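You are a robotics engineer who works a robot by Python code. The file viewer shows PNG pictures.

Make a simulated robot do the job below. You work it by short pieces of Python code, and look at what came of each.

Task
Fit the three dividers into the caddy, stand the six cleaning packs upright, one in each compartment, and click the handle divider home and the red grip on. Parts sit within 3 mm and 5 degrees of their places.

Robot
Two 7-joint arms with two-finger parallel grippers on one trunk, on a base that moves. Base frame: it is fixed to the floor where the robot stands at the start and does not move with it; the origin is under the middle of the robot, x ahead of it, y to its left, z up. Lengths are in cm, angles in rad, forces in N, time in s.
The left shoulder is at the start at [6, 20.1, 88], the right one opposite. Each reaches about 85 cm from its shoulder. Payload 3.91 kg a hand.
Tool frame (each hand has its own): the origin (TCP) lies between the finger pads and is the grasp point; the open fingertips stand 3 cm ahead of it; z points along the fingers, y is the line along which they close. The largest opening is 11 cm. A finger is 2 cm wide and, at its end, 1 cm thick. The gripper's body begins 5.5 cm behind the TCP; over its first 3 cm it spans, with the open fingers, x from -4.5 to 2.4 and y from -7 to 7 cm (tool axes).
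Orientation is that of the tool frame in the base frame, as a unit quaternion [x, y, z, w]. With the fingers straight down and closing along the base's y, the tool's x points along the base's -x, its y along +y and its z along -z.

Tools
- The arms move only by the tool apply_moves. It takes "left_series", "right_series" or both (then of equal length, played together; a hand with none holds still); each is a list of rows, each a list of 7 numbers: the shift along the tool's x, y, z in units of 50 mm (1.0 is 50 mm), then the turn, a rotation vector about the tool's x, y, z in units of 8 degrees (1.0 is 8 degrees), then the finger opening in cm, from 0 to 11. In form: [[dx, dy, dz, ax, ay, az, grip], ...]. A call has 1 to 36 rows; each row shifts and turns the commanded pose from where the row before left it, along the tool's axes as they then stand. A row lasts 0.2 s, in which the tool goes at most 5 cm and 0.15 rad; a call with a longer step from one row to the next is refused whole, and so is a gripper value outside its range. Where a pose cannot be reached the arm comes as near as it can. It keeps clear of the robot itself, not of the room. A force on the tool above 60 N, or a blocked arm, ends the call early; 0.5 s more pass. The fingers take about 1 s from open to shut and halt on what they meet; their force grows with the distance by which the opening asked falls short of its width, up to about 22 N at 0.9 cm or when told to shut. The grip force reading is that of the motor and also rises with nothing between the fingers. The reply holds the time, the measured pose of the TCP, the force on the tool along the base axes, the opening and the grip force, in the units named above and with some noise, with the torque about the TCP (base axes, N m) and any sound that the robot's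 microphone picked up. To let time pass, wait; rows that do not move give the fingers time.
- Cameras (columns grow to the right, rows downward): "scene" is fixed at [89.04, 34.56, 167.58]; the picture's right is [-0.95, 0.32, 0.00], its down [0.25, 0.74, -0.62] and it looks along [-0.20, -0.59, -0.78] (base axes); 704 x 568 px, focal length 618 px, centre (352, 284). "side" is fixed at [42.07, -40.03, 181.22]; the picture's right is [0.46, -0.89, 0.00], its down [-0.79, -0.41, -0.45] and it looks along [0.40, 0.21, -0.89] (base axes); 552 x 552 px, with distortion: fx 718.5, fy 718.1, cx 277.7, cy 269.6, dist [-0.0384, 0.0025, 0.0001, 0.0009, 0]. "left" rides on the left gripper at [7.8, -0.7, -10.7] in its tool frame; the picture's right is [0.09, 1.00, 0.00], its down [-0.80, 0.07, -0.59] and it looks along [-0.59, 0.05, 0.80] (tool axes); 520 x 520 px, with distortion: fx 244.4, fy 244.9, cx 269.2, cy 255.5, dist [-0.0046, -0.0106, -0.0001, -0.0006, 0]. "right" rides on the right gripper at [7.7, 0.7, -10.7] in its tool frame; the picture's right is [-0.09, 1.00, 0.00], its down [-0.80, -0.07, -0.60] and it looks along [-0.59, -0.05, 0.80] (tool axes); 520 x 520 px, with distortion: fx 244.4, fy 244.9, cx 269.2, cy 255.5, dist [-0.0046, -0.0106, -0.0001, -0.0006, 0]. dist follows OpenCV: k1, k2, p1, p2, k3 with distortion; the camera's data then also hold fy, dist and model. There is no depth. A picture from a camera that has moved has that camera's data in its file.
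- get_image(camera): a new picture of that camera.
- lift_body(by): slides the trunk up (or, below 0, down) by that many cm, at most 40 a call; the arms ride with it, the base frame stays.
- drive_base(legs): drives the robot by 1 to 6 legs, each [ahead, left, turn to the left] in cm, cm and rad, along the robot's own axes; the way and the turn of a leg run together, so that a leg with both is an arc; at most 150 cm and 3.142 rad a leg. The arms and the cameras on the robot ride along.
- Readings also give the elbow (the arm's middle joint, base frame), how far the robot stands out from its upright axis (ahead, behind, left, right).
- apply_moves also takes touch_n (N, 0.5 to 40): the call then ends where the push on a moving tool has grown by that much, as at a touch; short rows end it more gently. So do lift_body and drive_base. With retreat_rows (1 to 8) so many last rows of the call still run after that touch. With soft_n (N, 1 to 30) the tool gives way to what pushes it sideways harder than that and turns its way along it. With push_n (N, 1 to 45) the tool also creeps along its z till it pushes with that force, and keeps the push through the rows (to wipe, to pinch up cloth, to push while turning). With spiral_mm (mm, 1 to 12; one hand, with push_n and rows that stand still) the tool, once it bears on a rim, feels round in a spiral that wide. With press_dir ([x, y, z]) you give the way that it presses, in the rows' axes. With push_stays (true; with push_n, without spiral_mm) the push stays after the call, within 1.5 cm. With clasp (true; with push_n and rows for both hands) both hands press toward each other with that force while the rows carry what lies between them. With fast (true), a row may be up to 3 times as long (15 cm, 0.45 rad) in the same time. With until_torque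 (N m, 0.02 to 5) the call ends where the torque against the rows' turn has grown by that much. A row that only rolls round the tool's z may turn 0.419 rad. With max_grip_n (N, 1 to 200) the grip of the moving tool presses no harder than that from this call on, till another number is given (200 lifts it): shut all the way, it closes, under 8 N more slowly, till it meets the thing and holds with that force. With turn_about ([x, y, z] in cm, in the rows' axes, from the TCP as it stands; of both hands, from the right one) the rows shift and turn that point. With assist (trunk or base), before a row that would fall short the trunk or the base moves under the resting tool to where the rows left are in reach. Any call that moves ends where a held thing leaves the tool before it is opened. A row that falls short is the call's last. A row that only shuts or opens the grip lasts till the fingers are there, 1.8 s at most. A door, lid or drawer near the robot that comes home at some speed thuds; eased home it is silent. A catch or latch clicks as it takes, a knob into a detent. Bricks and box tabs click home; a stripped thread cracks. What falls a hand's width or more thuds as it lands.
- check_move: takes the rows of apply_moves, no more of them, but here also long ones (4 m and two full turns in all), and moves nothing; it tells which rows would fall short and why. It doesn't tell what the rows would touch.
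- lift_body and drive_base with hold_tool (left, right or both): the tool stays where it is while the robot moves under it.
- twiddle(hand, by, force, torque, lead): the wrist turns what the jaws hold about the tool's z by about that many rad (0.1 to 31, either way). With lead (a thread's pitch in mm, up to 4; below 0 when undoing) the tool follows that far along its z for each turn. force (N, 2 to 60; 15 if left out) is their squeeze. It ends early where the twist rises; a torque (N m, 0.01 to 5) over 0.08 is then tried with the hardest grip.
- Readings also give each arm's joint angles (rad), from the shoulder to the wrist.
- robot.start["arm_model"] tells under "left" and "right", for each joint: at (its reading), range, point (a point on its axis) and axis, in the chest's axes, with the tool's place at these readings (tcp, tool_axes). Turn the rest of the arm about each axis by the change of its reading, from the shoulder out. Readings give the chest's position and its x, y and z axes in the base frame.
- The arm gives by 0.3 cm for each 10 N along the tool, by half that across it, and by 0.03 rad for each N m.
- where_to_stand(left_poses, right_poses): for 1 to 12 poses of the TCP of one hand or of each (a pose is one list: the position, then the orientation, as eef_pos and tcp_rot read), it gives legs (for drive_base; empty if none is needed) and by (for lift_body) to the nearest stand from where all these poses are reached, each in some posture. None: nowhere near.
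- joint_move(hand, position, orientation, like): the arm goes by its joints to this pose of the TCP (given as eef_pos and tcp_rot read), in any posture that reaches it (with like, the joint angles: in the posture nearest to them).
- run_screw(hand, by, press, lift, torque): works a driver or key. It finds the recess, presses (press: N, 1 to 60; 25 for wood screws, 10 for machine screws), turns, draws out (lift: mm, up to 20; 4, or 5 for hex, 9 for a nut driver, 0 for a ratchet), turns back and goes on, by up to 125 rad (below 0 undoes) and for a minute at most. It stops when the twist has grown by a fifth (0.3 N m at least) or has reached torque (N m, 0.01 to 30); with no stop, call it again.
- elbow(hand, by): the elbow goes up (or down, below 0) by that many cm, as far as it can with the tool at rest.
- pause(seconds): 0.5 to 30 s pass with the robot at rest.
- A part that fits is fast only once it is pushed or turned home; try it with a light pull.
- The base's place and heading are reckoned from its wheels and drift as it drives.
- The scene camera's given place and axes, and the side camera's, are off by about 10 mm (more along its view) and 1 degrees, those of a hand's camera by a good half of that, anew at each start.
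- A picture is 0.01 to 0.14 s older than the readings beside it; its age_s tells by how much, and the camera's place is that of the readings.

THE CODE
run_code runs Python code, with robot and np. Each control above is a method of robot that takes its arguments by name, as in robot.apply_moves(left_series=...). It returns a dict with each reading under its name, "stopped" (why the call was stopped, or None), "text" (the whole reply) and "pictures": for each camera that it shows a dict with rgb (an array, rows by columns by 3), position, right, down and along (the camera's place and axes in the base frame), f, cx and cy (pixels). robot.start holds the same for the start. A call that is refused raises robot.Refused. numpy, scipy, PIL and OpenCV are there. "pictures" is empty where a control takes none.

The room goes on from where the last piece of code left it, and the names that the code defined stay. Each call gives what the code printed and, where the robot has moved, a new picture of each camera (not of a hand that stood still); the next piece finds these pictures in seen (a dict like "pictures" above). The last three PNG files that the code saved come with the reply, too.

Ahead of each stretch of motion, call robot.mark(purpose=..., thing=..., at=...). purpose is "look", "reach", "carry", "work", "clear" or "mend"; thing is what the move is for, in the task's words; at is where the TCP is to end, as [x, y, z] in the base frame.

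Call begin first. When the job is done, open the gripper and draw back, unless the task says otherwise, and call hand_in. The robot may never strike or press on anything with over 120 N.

Request:
begin()

```text
The code runs in /workdir/runs/start0.
clock: 0.0
left_eef_pos: [44.35, 4.38, 111.75]
left_tcp_rot: [0.0, 1.0, 0.001, 0.0]
left_ft_force: [0.0, 0.1, 0.0]
left_torque: [0.01, -0.01, 0.0]
left_grip_width: 10.97
left_gripper_force: 0.1
left_joint angles: [-0.771, 0.581, -0.243, 0.744, -0.182, 2.009, 0.492]
left_elbow: [19.21, 17.52, 119.16]
right_eef_pos: [34.78, -27.85, 108.99]
right_tcp_rot: [0.0, 1.0, 0.002, -0.001]
right_ft_force: [-0.1, -0.1, 0.8]
right_torque: [0.01, -0.01, -0.02]
right_grip_width: 11.03
right_gripper_force: 0.1
right_joint angles: [-0.232, -0.019, 0.01, 1.333, -0.358, 1.894, 0.138]
right_elbow: [5.19, -32.04, 119.36]
trunk travel left (down, up): [-32.4, 26.6]
robot x, y, heading: [-0.12, -0.04, -0.001]
stands out: [49.5, 28.7, 29.8, 38.6]
chest position: [0.09, -0.0, 87.9]
chest axes: [[1.0, 0.0, -0.0014], [0.0, 1.0, 0.0007], [0.0014, -0.0007, 1.0]]
at 0 s; pictures: scene, right, left, side
```

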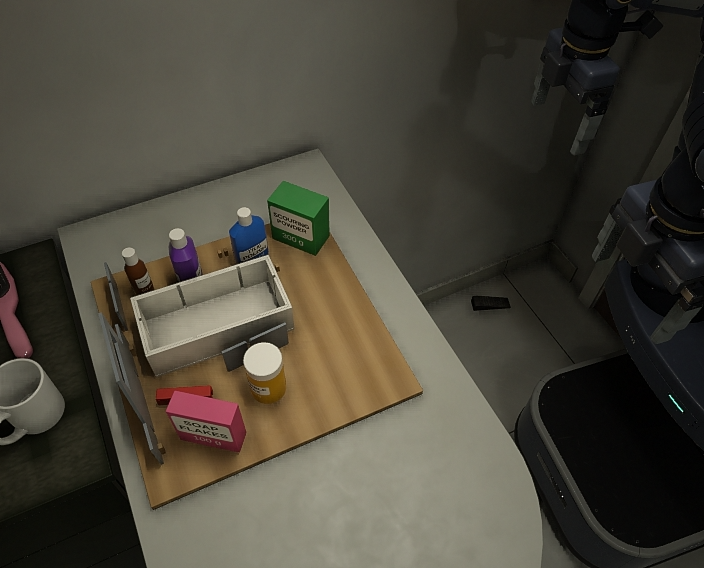

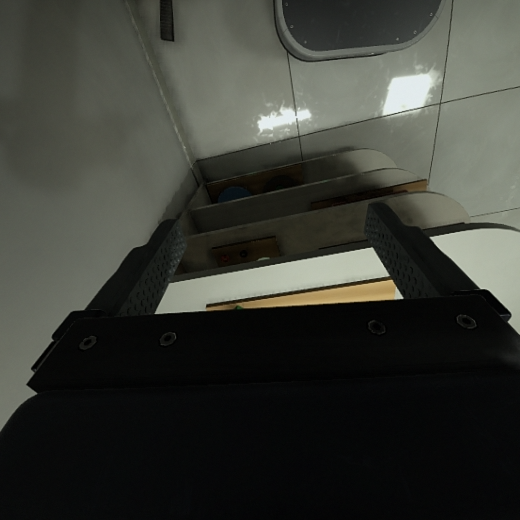

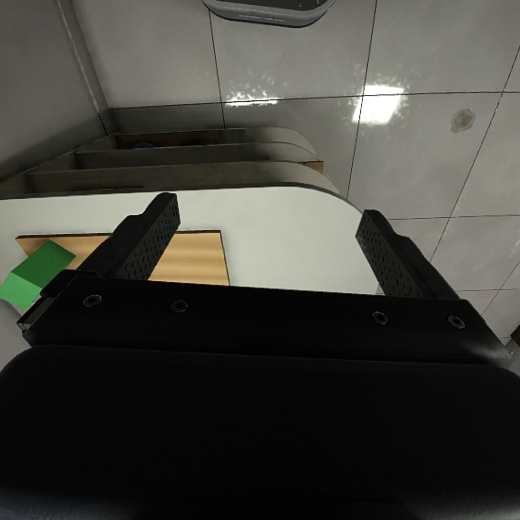

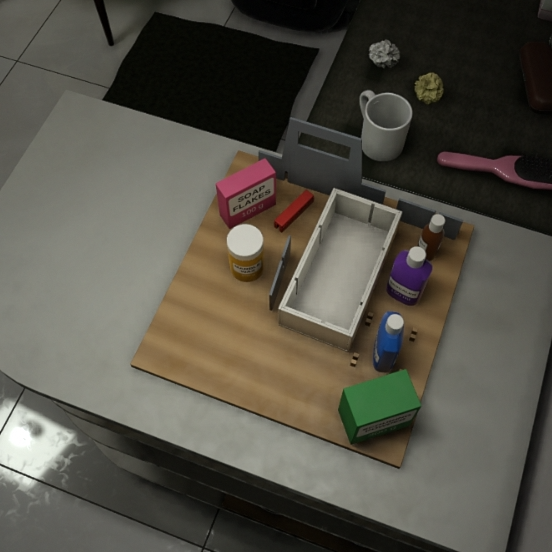

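```python
import numpy as np, cv2
from PIL import Image
print(robot.start.keys())
P=robot.start['pictures']
for k,v in P.items():
    print(k,{a:(b if a!='rgb' else b.shape) for a,b in v.items()})
def crop(img,x0,y0,x1,y1,s,name,gain=1.0,gamma=1.0):
    im=img[y0:y1,x0:x1].astype(float)/255
    im=np.clip(im*gain,0,1)**gamma
    im=cv2.resize((im*255).astype(np.uint8),None,fx=s,fy=s,interpolation=cv2.INTER_CUBIC)
    Image.fromarray(im).save(name)
crop(P['scene']['rgb'],80,170,360,480,4,'a.png',1.2,0.8)
crop(P['side']['rgb'],200,105,480,455,4,'b.png',1.2,0.8)
print(robot.start['arm_model'])
```

```text
dict_keys(['stopped', 'text', 'clock', 'left_eef_pos', 'left_tcp_rot', 'left_ft_force', 'left_torque', 'left_grip_width', 'left_gripper_force', 'left_joint angles', 'left_elbow', 'right_eef_pos', 'right_tcp_rot', 'right_ft_force', 'right_torque', 'right_grip_width', 'right_gripper_force', 'right_joint angles', 'right_elbow', 'trunk travel left (down, up)', 'robot x, y, heading', 'stands out', 'chest position', 'chest axes', 'pictures', 'arm_model'])
scene {'position': array([ 89.04,  34.56, 167.58]), 'right': array([-0.9488,  0.316 ,  0.    ]), 'down': array([ 0.2471,  0.7419, -0.6234]), 'along': array([-0.197 , -0.5914, -0.7819]), 'f': 617.6, 'cx': 352.0, 'cy': 284.0, 'age_s': 0.022, 'rgb': (568, 704, 3)}
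right {'position': array([ 27.06, -27.23, 119.72]), 'right': array([ 0.0873,  0.9962, -0.0014]), 'down': array([ 0.8017, -0.0695,  0.5937]), 'along': array([ 0.5913, -0.053 , -0.8047]), 'f': 244.4, 'cx': 269.2, 'cy': 255.5, 'fy': 244.9, 'dist': array([-0.0046, -0.0106, -0.0001, -0.0006,  0.    ]), 'model': 'radial', 'age_s': 0.028, 'rgb': (520, 520, 3)}
left {'position': array([ 36.53,   3.47, 122.51]), 'right': array([-9.030e-02,  9.959e-01,  9.000e-04]), 'down': array([0.8007, 0.0721, 0.5948]), 'along': array([ 0.5923,  0.0544, -0.8039]), 'f': 244.4, 'cx': 269.2, 'cy': 255.5, 'fy': 244.9, 'dist': array([-0.0046, -0.0106, -0.0001, -0.0006,  0.    ]), 'model': 'radial', 'age_s': 0.035, 'rgb': (520, 520, 3)}
side {'position': array([ 42.07, -40.03, 181.22]), 'right': array([ 0.4649, -0.8853,  0.    ]), 'down': array([-0.7897, -0.4147, -0.4521]), 'along': array([ 0.4003,  0.2102, -0.892 ]), 'f': 718.5, 'cx': 277.7, 'cy': 269.6, 'fy': 718.1, 'dist': array([-0.0384,  0.0025,  0.0001,  0.0009,  0.    ]), 'model': 'radial', 'age_s': 0.016, 'rgb': (552, 552, 3)}
{'left': {'at': [-0.77196, 0.58154, -0.24312, 0.74386, -0.18099, 2.00975, 0.49271], 'range': [[-2.25147, 2.25147], [-1.46608, 2.05949], [-2.56563, 2.56563], [0.03491, 2.6529], [-2.86234, 2.86234], [-2.00713, 2.00713], [-3.00197, 3.00197]], 'point': [[5.9, 14.67, -15.1], [5.88, 20.2, 0.02], [9.85, 19.46, 9.32], [19.14, 17.74, 31.01], [27.09, 13.47, 35.28], [43.98, 4.4, 44.36], [44.0, 4.39, 37.36]], 'axis': [[-0.0013, 0.3435, 0.9392], [0.6979, 0.673, -0.2452], [-0.3923, 0.0728, -0.917], [0.5331, 0.8304, -0.1622], [-0.7963, 0.4276, -0.428], [0.4729, 0.8811, 0.0005], [-0.0032, 0.0011, 1.0]], 'slides': [False, False, False, False, False, False, False], 'tcp': [44.05, 4.37, 23.86], 'tool_axes': [[-1.0, -0.0001, -0.0032], [-0.0001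, 1.0, -0.0011], [0.0032, -0.0011, -1.0]]}, 'right': {'at': [-0.23178, -0.01955, 0.01047, 1.33378, -0.35832, 1.89403, 0.13875], 'range': [[-2.25147, 2.25147], [-1.46608, 2.05949], [-2.56563, 2.56563], [0.03491, 2.6529], [-2.86234, 2.86234], [-2.00713, 2.00713], [-3.00197, 3.00197]], 'point': [[5.9, -14.57, -15.08], [5.88, -20.08, 0.04], [5.67, -23.6, 9.55], [5.19, -31.79, 31.74], [14.56, -30.48, 34.93], [34.47, -27.7, 41.7], [34.48, -27.7, 34.7]], 'axis': [[0.0013, 0.3423, -0.9396], [-0.2301, 0.9145, 0.3328], [-0.0203, -0.3464, 0.9379], [-0.2404, 0.9122, 0.3318], [0.9386, 0.1312, 0.3192], [-0.1383, 0.9904, -0.0007], [0.0017, -0.0004, -1.0]], 'slides': [False, False, False, False, False, False, False], 'tcp': [34.51, -27.71, 21.2], 'tool_axes': [[-1.0, 0.0, -0.0017], [0.0, 1.0, -0.0004], [0.0017, -0.0004, -1.0]]}}
at 0 s; pictures: a.png, b.png
```

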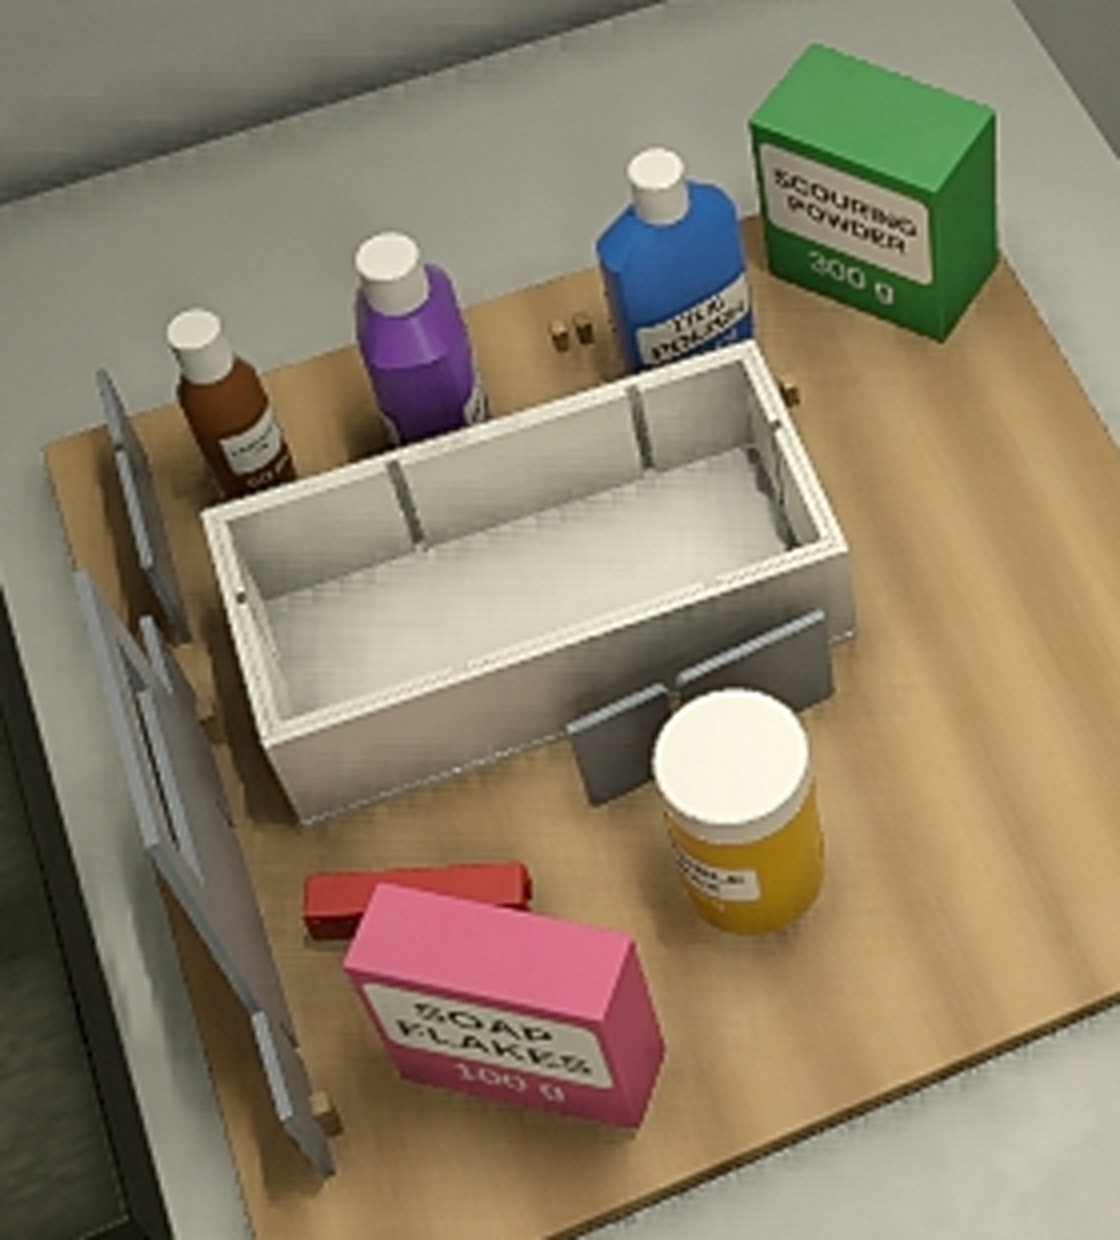

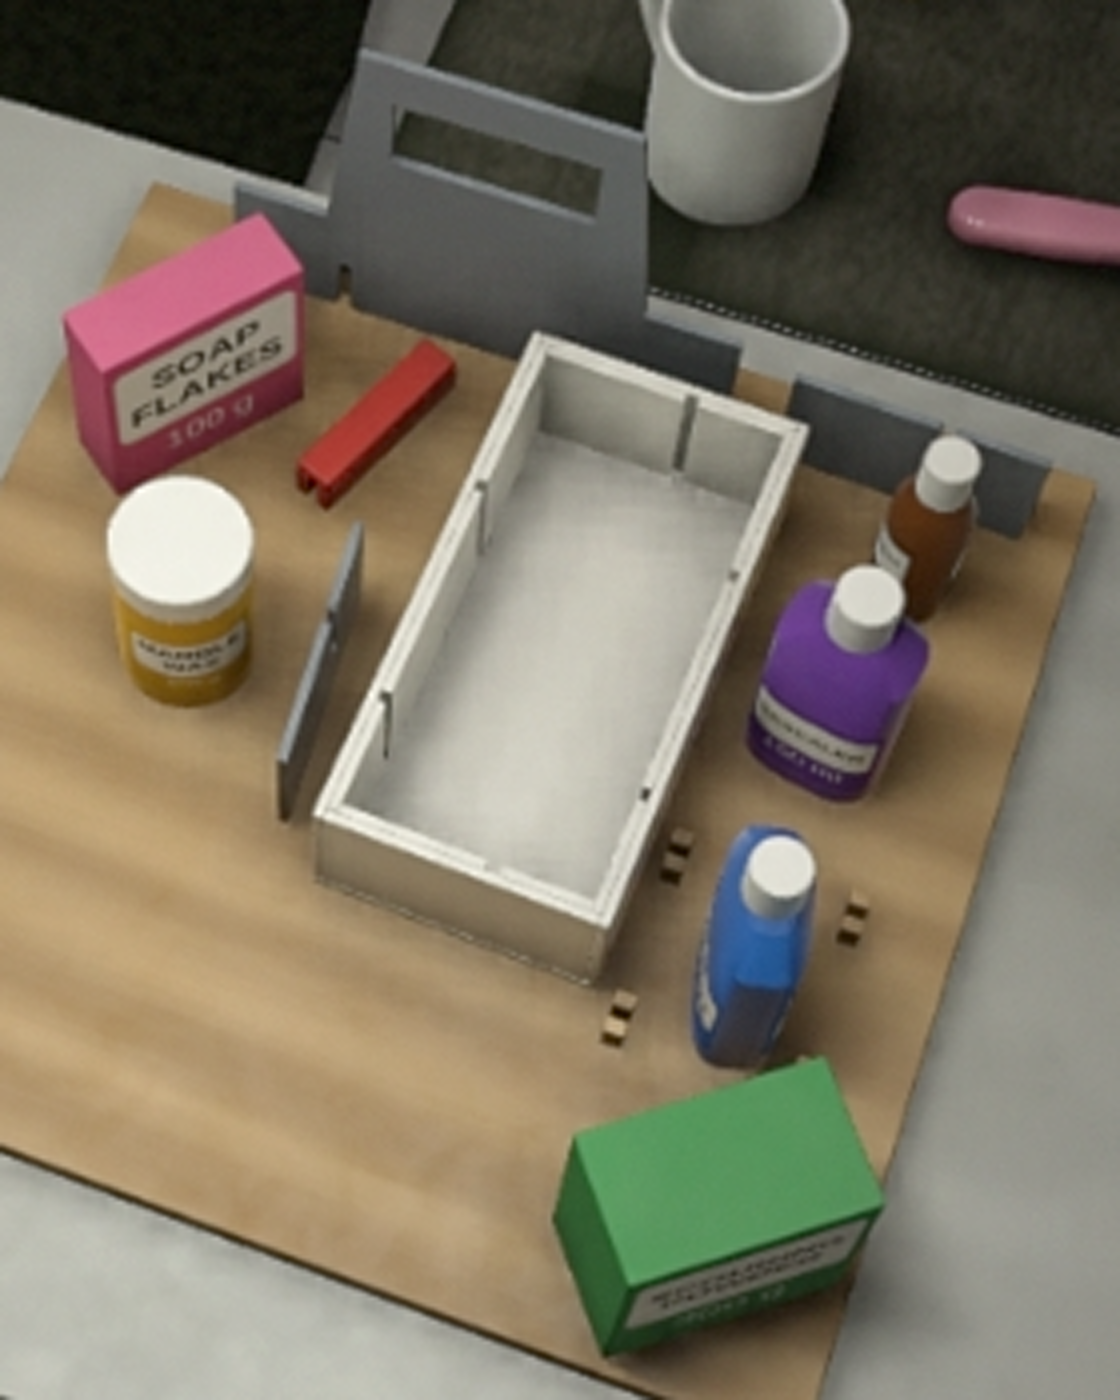

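```python
def grab(cam,n=8):
    ims=[]
    for i in range(n):
        r=robot.get_image(camera=cam)
        p=r['pictures'][cam]
        ims.append(p['rgb'].astype(np.float32))
    q=dict(p); q['rgb']=np.mean(ims,0); q['r']={k:v for k,v in r.items() if k!='pictures'}
    return q
S0=grab('scene',12); D0=grab('side',12)
print(S0['r'])
def crop(img,x0,y0,x1,y1,s,name,gain=1.0,gamma=1.0,grid=None,pts=None,lines=None):
    im=img[y0:y1,x0:x1].astype(np.float32)/255
    im=np.clip(im*gain,0,1)**gamma
    im=cv2.resize(im,None,fx=s,fy=s,interpolation=cv2.INTER_CUBIC)
    im=np.ascontiguousarray((np.clip(im,0,1)*255).astype(np.uint8))
    T=lambda u,v:((u-x0+0.5)*s-0.5,(v-y0+0.5)*s-0.5)
    if grid:
        for u in range((x0//grid+1)*grid,x1,grid):
            X=int(round(T(u,0)[0])); cv2.line(im,(X,0),(X,8),(255,255,0),1); cv2.putText(im,str(u),(X-12,22),0,0.4,(255,255,0),1)
            for v in range((y0//grid+1)*grid,y1,grid):
                Y=int(round(T(0,v)[1])); cv2.circle(im,(X,Y),1,(0,255,255),-1)
        for v in range((y0//grid+1)*grid,y1,grid):
            Y=int(round(T(0,v)[1])); cv2.line(im,(0,Y),(8,Y),(255,255,0),1); cv2.putText(im,str(v),(10,Y+4),0,0.4,(255,255,0),1)
    if pts is not None:
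        for u,v in pts:
            X,Y=T(u,v); cv2.circle(im,(int(round(X*16)),int(round(Y*16))),40,(255,0,0),1,cv2.LINE_AA,4)
    if lines is not None:
        for L in lines:
            col=(255,0,0)
            if isinstance(L,tuple): L,col=L
            a=np.array([T(u,v) for u,v in L])
            if np.all(np.abs(a)<1e5):
                cv2.polylines(im,[np.round(a*16).astype(np.int32)],False,col,1,cv2.LINE_AA,4)
    if name: Image.fromarray(im).save(name)
    return im
crop(S0['rgb'],120,245,305,385,7,'a.png',1.1,0.9,grid=10)
crop(D0['rgb'],260,180,410,355,7,'b.png',1.1,0.9,grid=10)
crop(D0['rgb'],250,110,475,250,6,'c.png',1.6,0.8,grid=10)
```

```text
{'stopped': None, 'text': 'taken', 'taken': ''}
at 0 s; pictures: a.png, b.png, c.png
```

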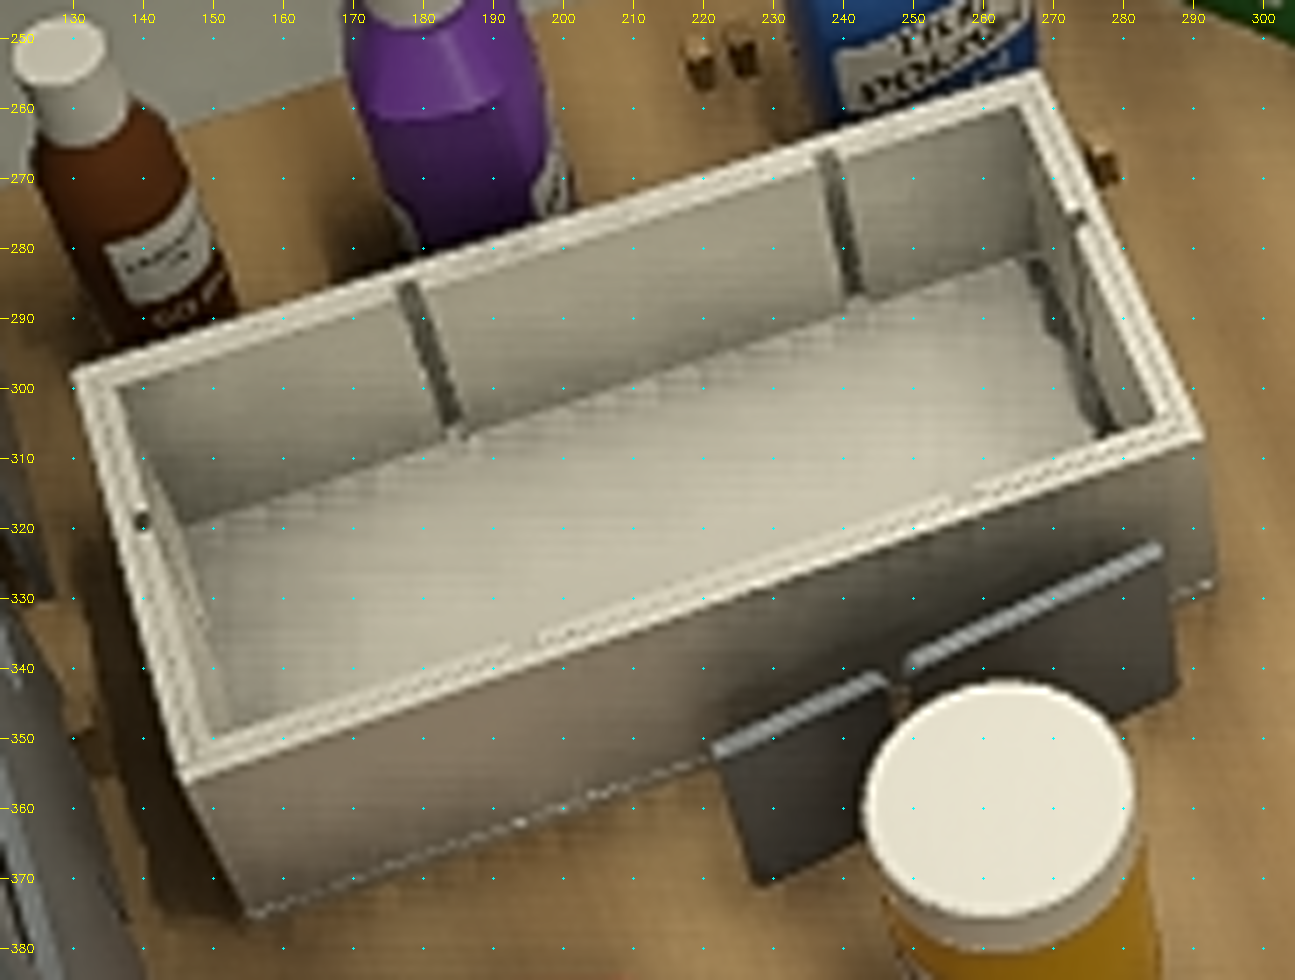

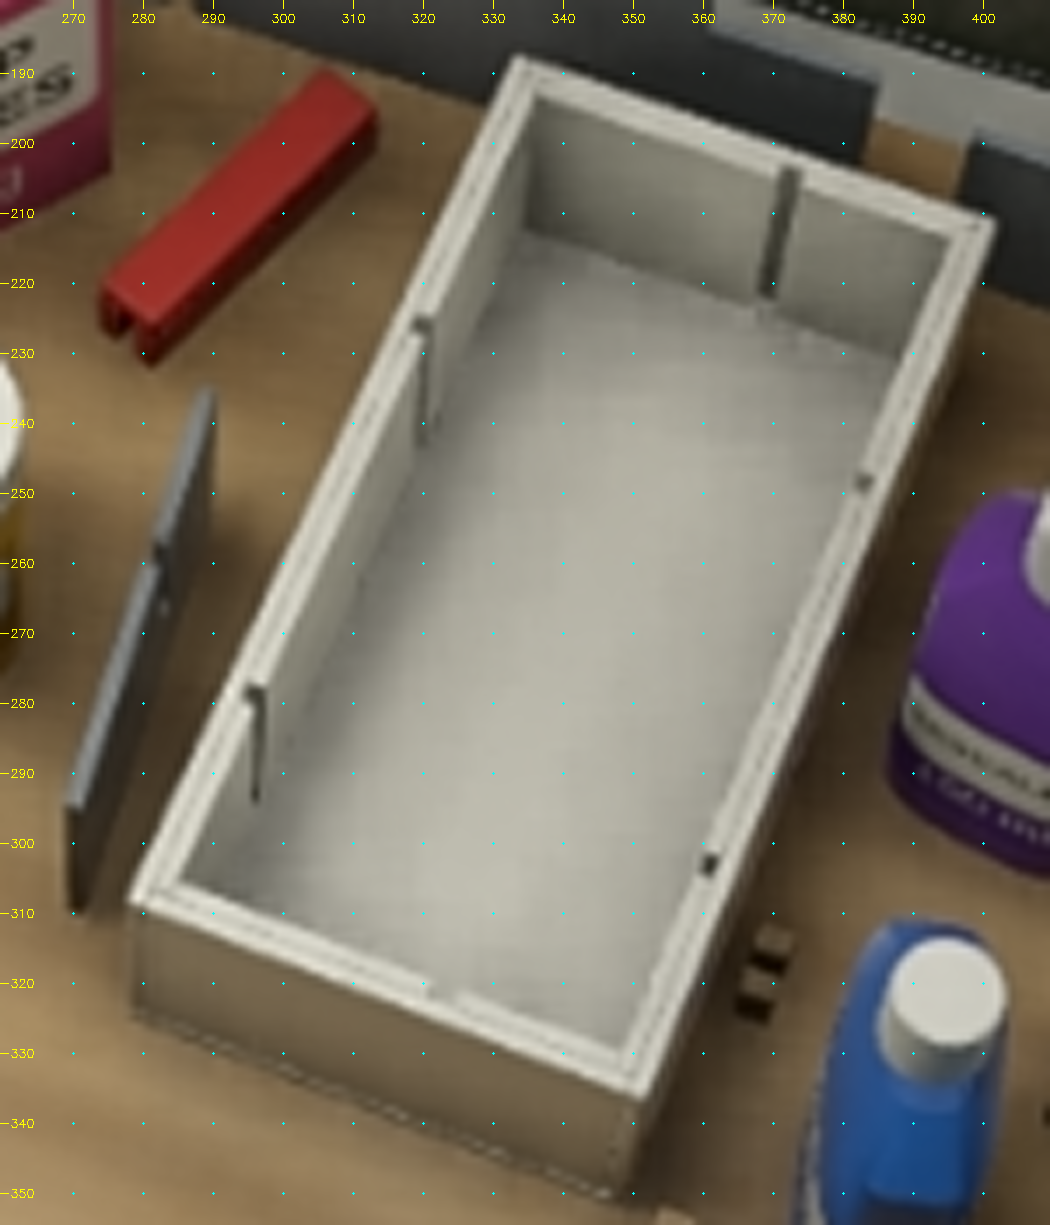

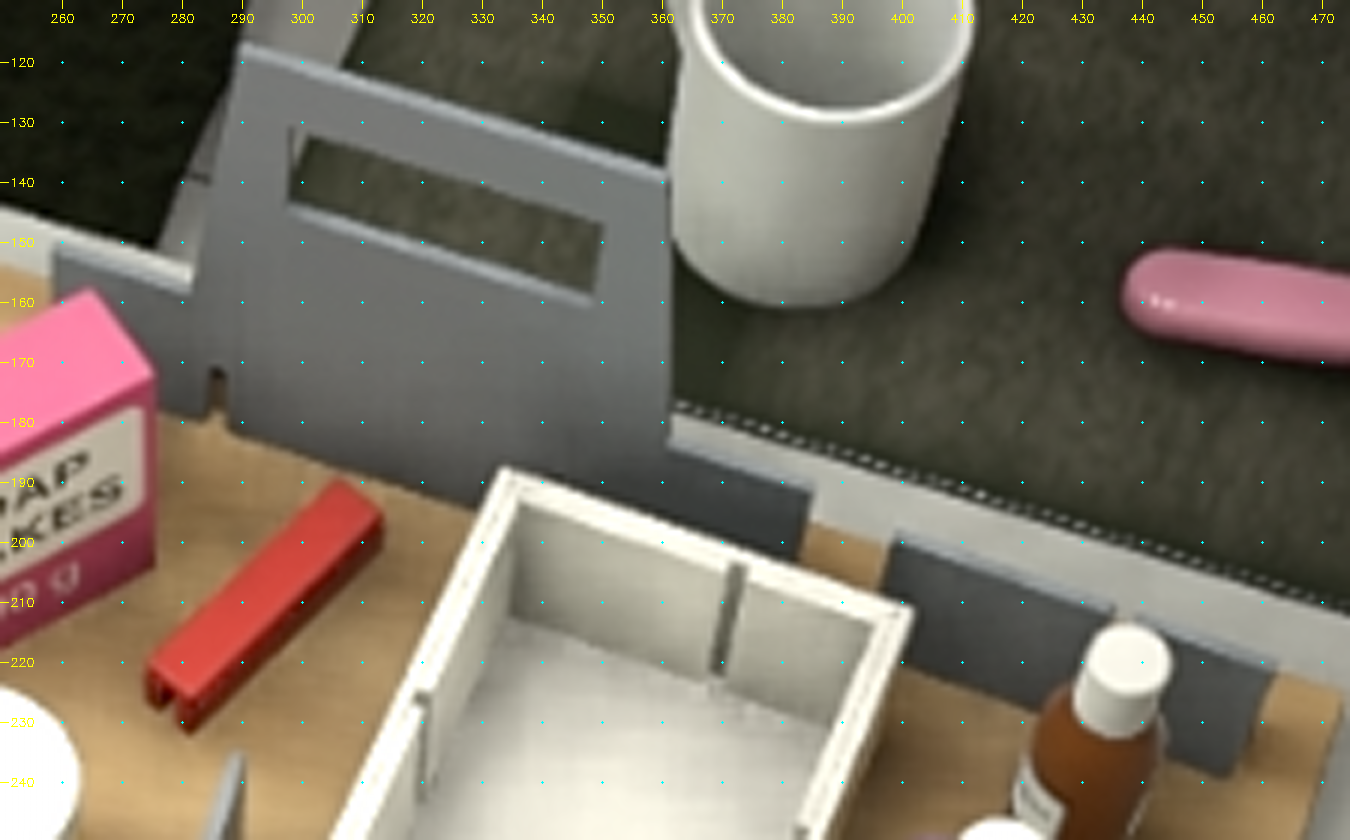

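```python
from scipy.spatial.transform import Rotation as Rot
from scipy.optimize import least_squares
np.set_printoptions(precision=3,suppress=True,linewidth=160)
class Cam:
    def __init__(s,p):
        s.pos=np.array(p['position'],float)
        R=np.array([p['right'],p['down'],p['along']],float)
        U,_,Vt=np.linalg.svd(R); s.R=U@Vt
        s.K=np.array([[p['f'],0,p['cx']],[0,p.get('fy',p['f']),p['cy']],[0,0,1.]])
        s.d=np.array(p.get('dist',np.zeros(5)),float)
        s.img=p.get('rgb')
    def copy(s):
        import copy; return copy.copy(s)
    def adj(s,v):
        c=s.copy(); c.pos=s.pos+v[:3]; c.R=s.R@Rot.from_rotvec(v[3:6]).as_matrix().T; return c
    def proj(s,X):
        X=np.asarray(X,float); Y=(X-s.pos)@s.R.T
        x=Y[...,0]/Y[...,2]; y=Y[...,1]/Y[...,2]; r2=x*x+y*y
        k1,k2,p1,p2,k3=s.d; f=1+k1*r2+k2*r2*r2+k3*r2**3
        xd=x*f+2*p1*x*y+p2*(r2+2*x*x); yd=y*f+p1*(r2+2*y*y)+2*p2*x*y
        return np.stack([s.K[0,0]*xd+s.K[0,2],s.K[1,1]*yd+s.K[1,2]],-1)
    def ray(s,uv):
        xy=cv2.undistortPointsIter(np.array([[uv]],float),s.K,s.d,None,None,(cv2.TERM_CRITERIA_COUNT|cv2.TERM_CRITERIA_EPS,50,1e-9))[0,0] if hasattr(cv2,'undistortPointsIter') else cv2.undistortPoints(np.array([[uv]],float),s.K,s.d)[0,0]
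        d=s.R.T@np.array([xy[0],xy[1],1]); return d/np.linalg.norm(d)
    def atz(s,uv,z):
        d=s.ray(uv); return s.pos+d*(z-s.pos[2])/d[2]
def tri(obs):
    A=np.zeros((3,3)); b=np.zeros(3)
    for c,uv in obs:
        d=c.ray(uv); M=np.eye(3)-np.outer(d,d); A+=M; b+=M@c.pos
    X=np.linalg.solve(A,b)
    return X,[np.round(c.proj(X)-uv,1) for c,uv in obs]
cS=Cam(S0); cD=Cam(D0)
pp={'A':((129.8,297.6),(402,211.3)),'B':((267.8,254.6),(351.5,336.3)),'C':((291.6,307),(277.8,308.3)),'D':((145.3,356.3),(333.2,187.3)),'Cb':((293,328),(278.5,324.3))}
for k,(a,b) in pp.items(): print(k,*tri([(cS,a),(cD,b)]))
crop(S0['rgb'],85,175,345,310,5,'a.png',1.3,0.8,grid=10)
crop(S0['rgb'],85,295,300,515,6,'b.png',1.3,0.8,grid=10)
crop(D0['rgb'],325,200,485,475,5,'c.png',1.4,0.8,grid=10)
```

```text
A [102.    -30.97   90.271] [array([11.3,  4.2]), array([ 8.8, -8.5])]
B [ 79.754 -32.813  90.766] [array([8.4, 2.7]), array([ 8.4, -6.6])]
C [ 78.852 -21.879  90.08 ] [array([7.8, 2.2]), array([ 7.3, -5.4])]
D [101.203 -19.894  89.721] [array([10.9,  3.6]), array([ 7.9, -7.3])]
Cb [ 78.982 -21.991  84.226] [array([7.9, 2.2]), array([ 7.3, -5.4])]
at 0 s; pictures: a.png, b.png, c.png
```

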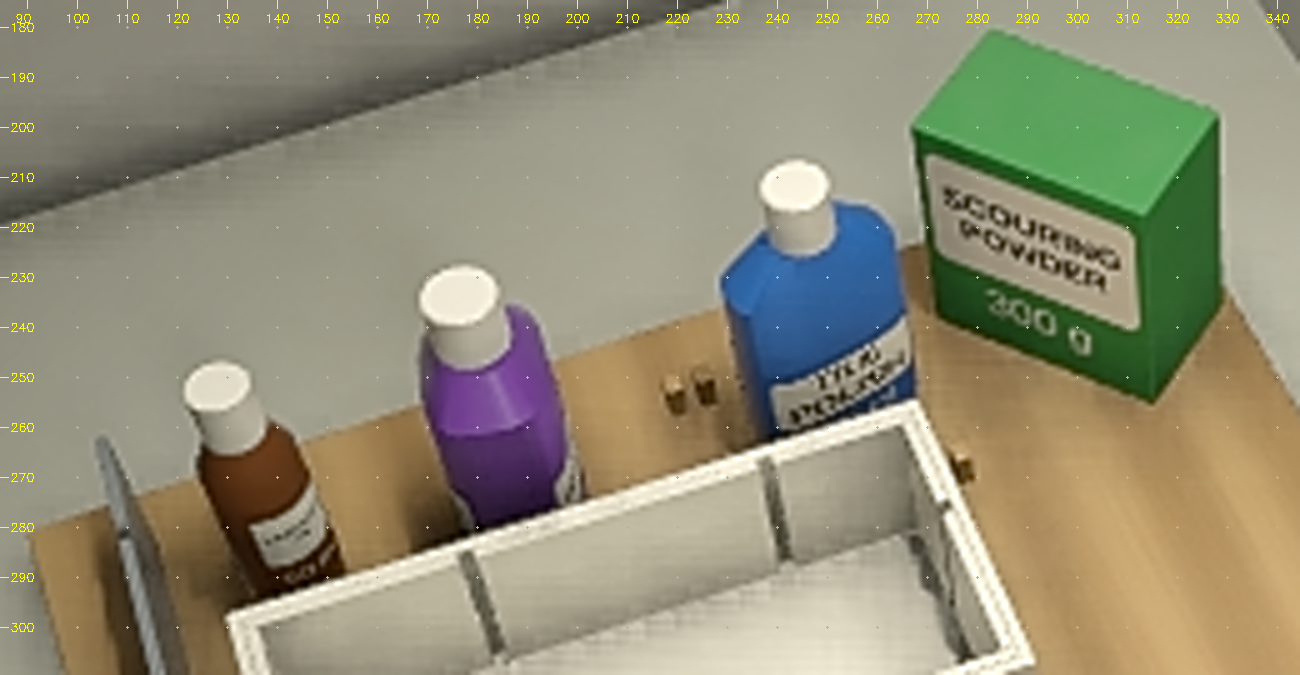

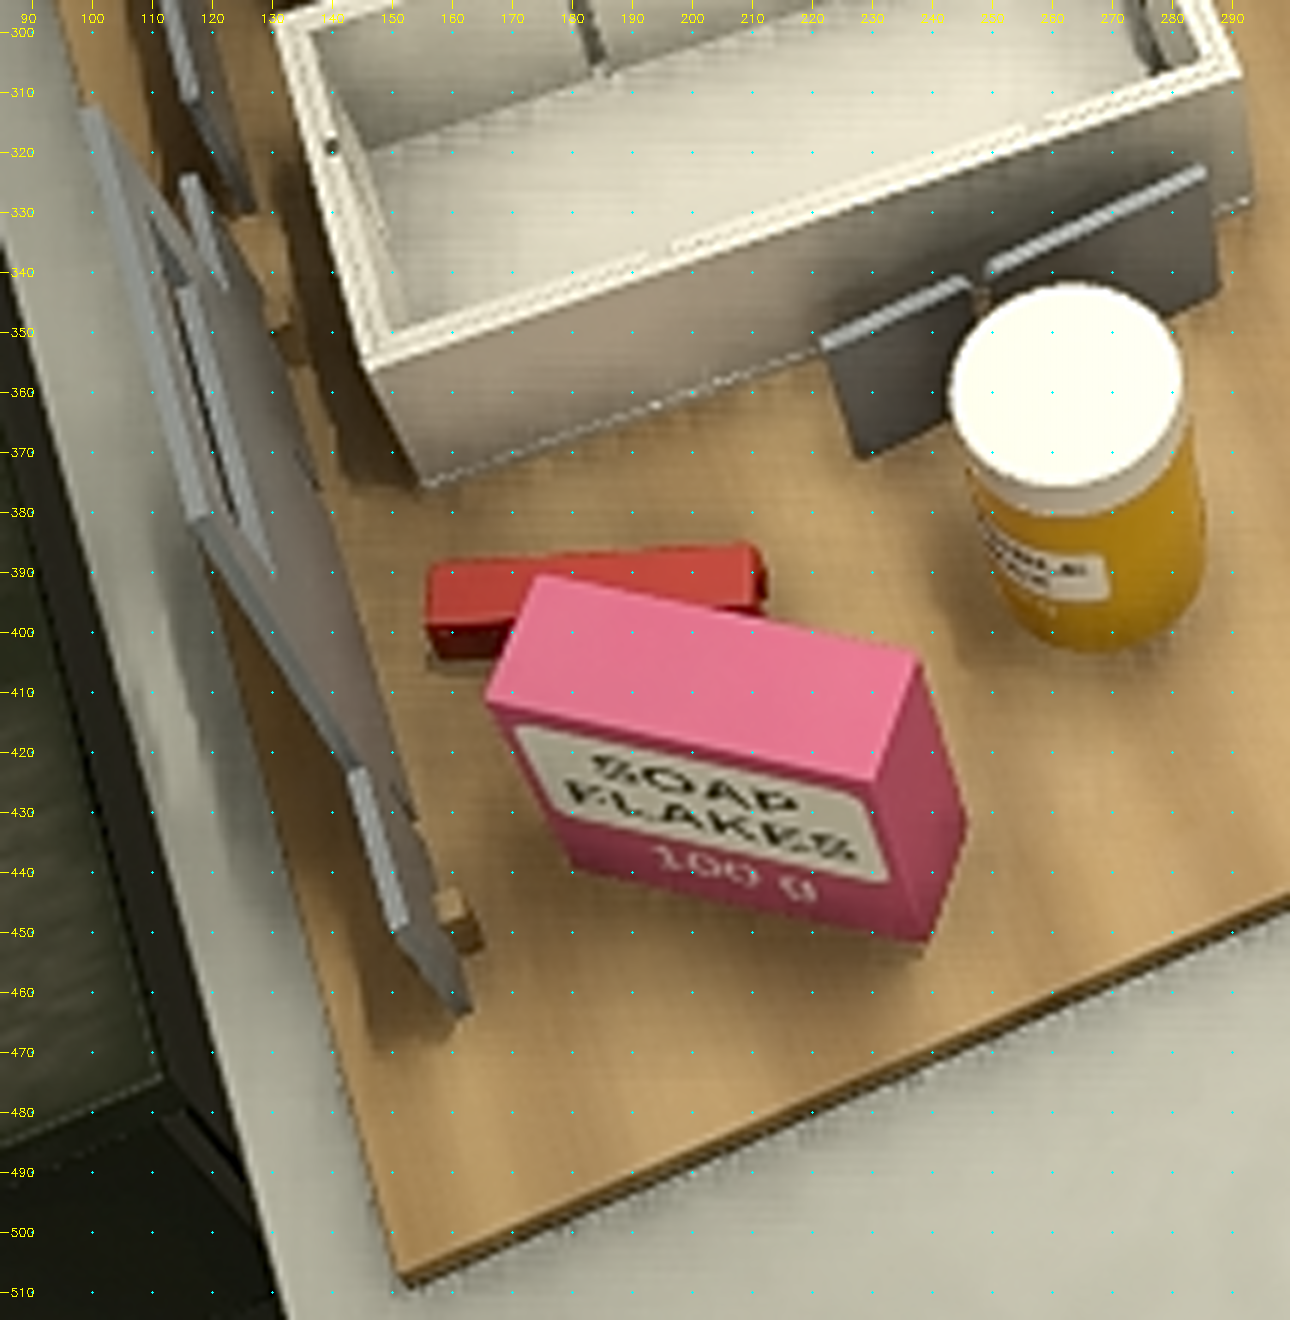

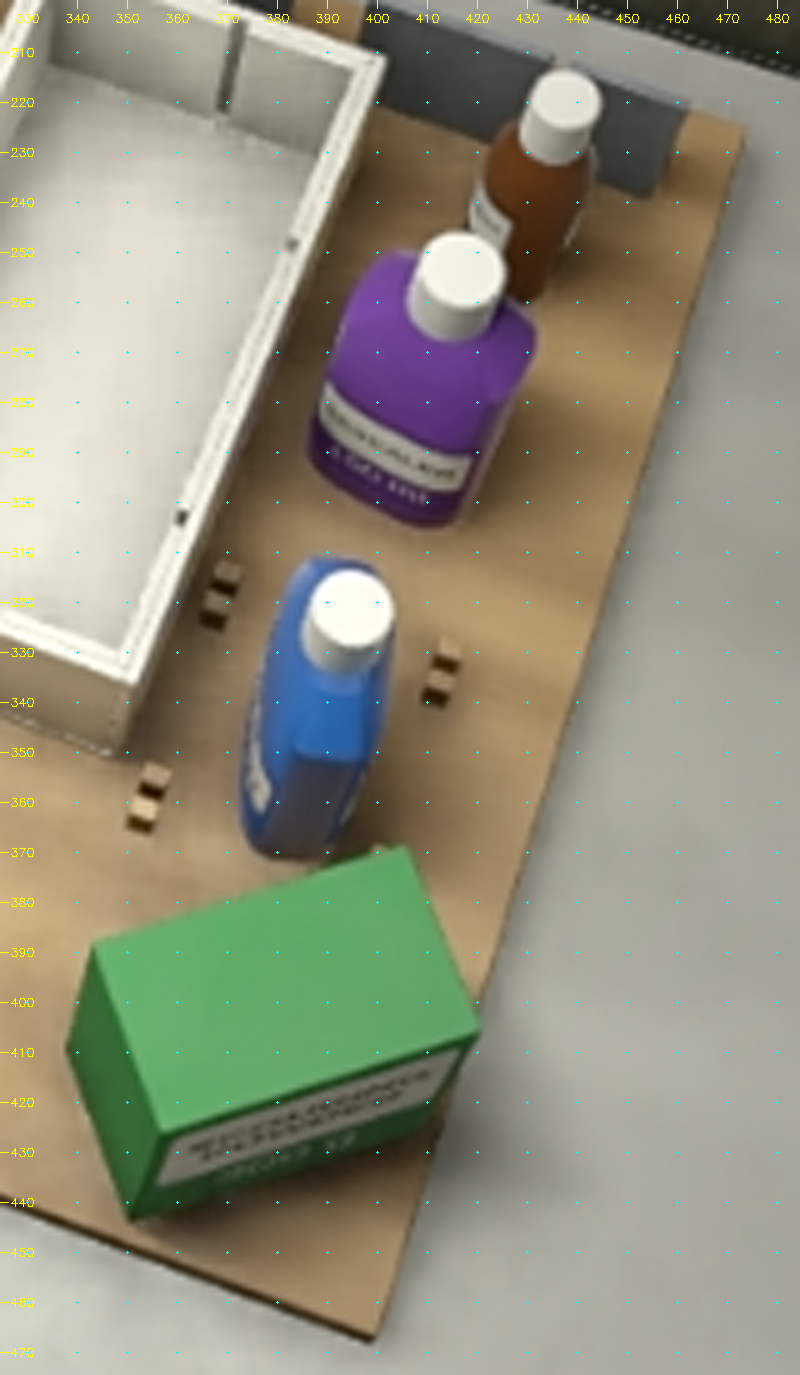

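```python
crop(D0['rgb'],205,140,325,320,7,'a.png',1.3,0.8,grid=10)
a=crop(D0['rgb'],115,340,165,390,8,None,1.3,0.8,grid=10)
b=crop(S0['rgb'],395,370,445,420,8,None,1.3,0.8,grid=10)
c=crop(S0['rgb'],295,130,345,180,8,None,1.3,0.8,grid=10)
Image.fromarray(np.hstack([a,b,c])).save('b.png')
L0=grab('left',8); R0=grab('right',8)
a=crop(L0['rgb'],0,210,260,330,5,None,1.1,0.8,grid=10)
b=crop(R0['rgb'],170,250,430,330,5,None,1.0,0.9,grid=10)
Image.fromarray(np.vstack([a,b])).save('c.png')
```

```text
at 0 s; pictures: a.png, b.png, c.png
```

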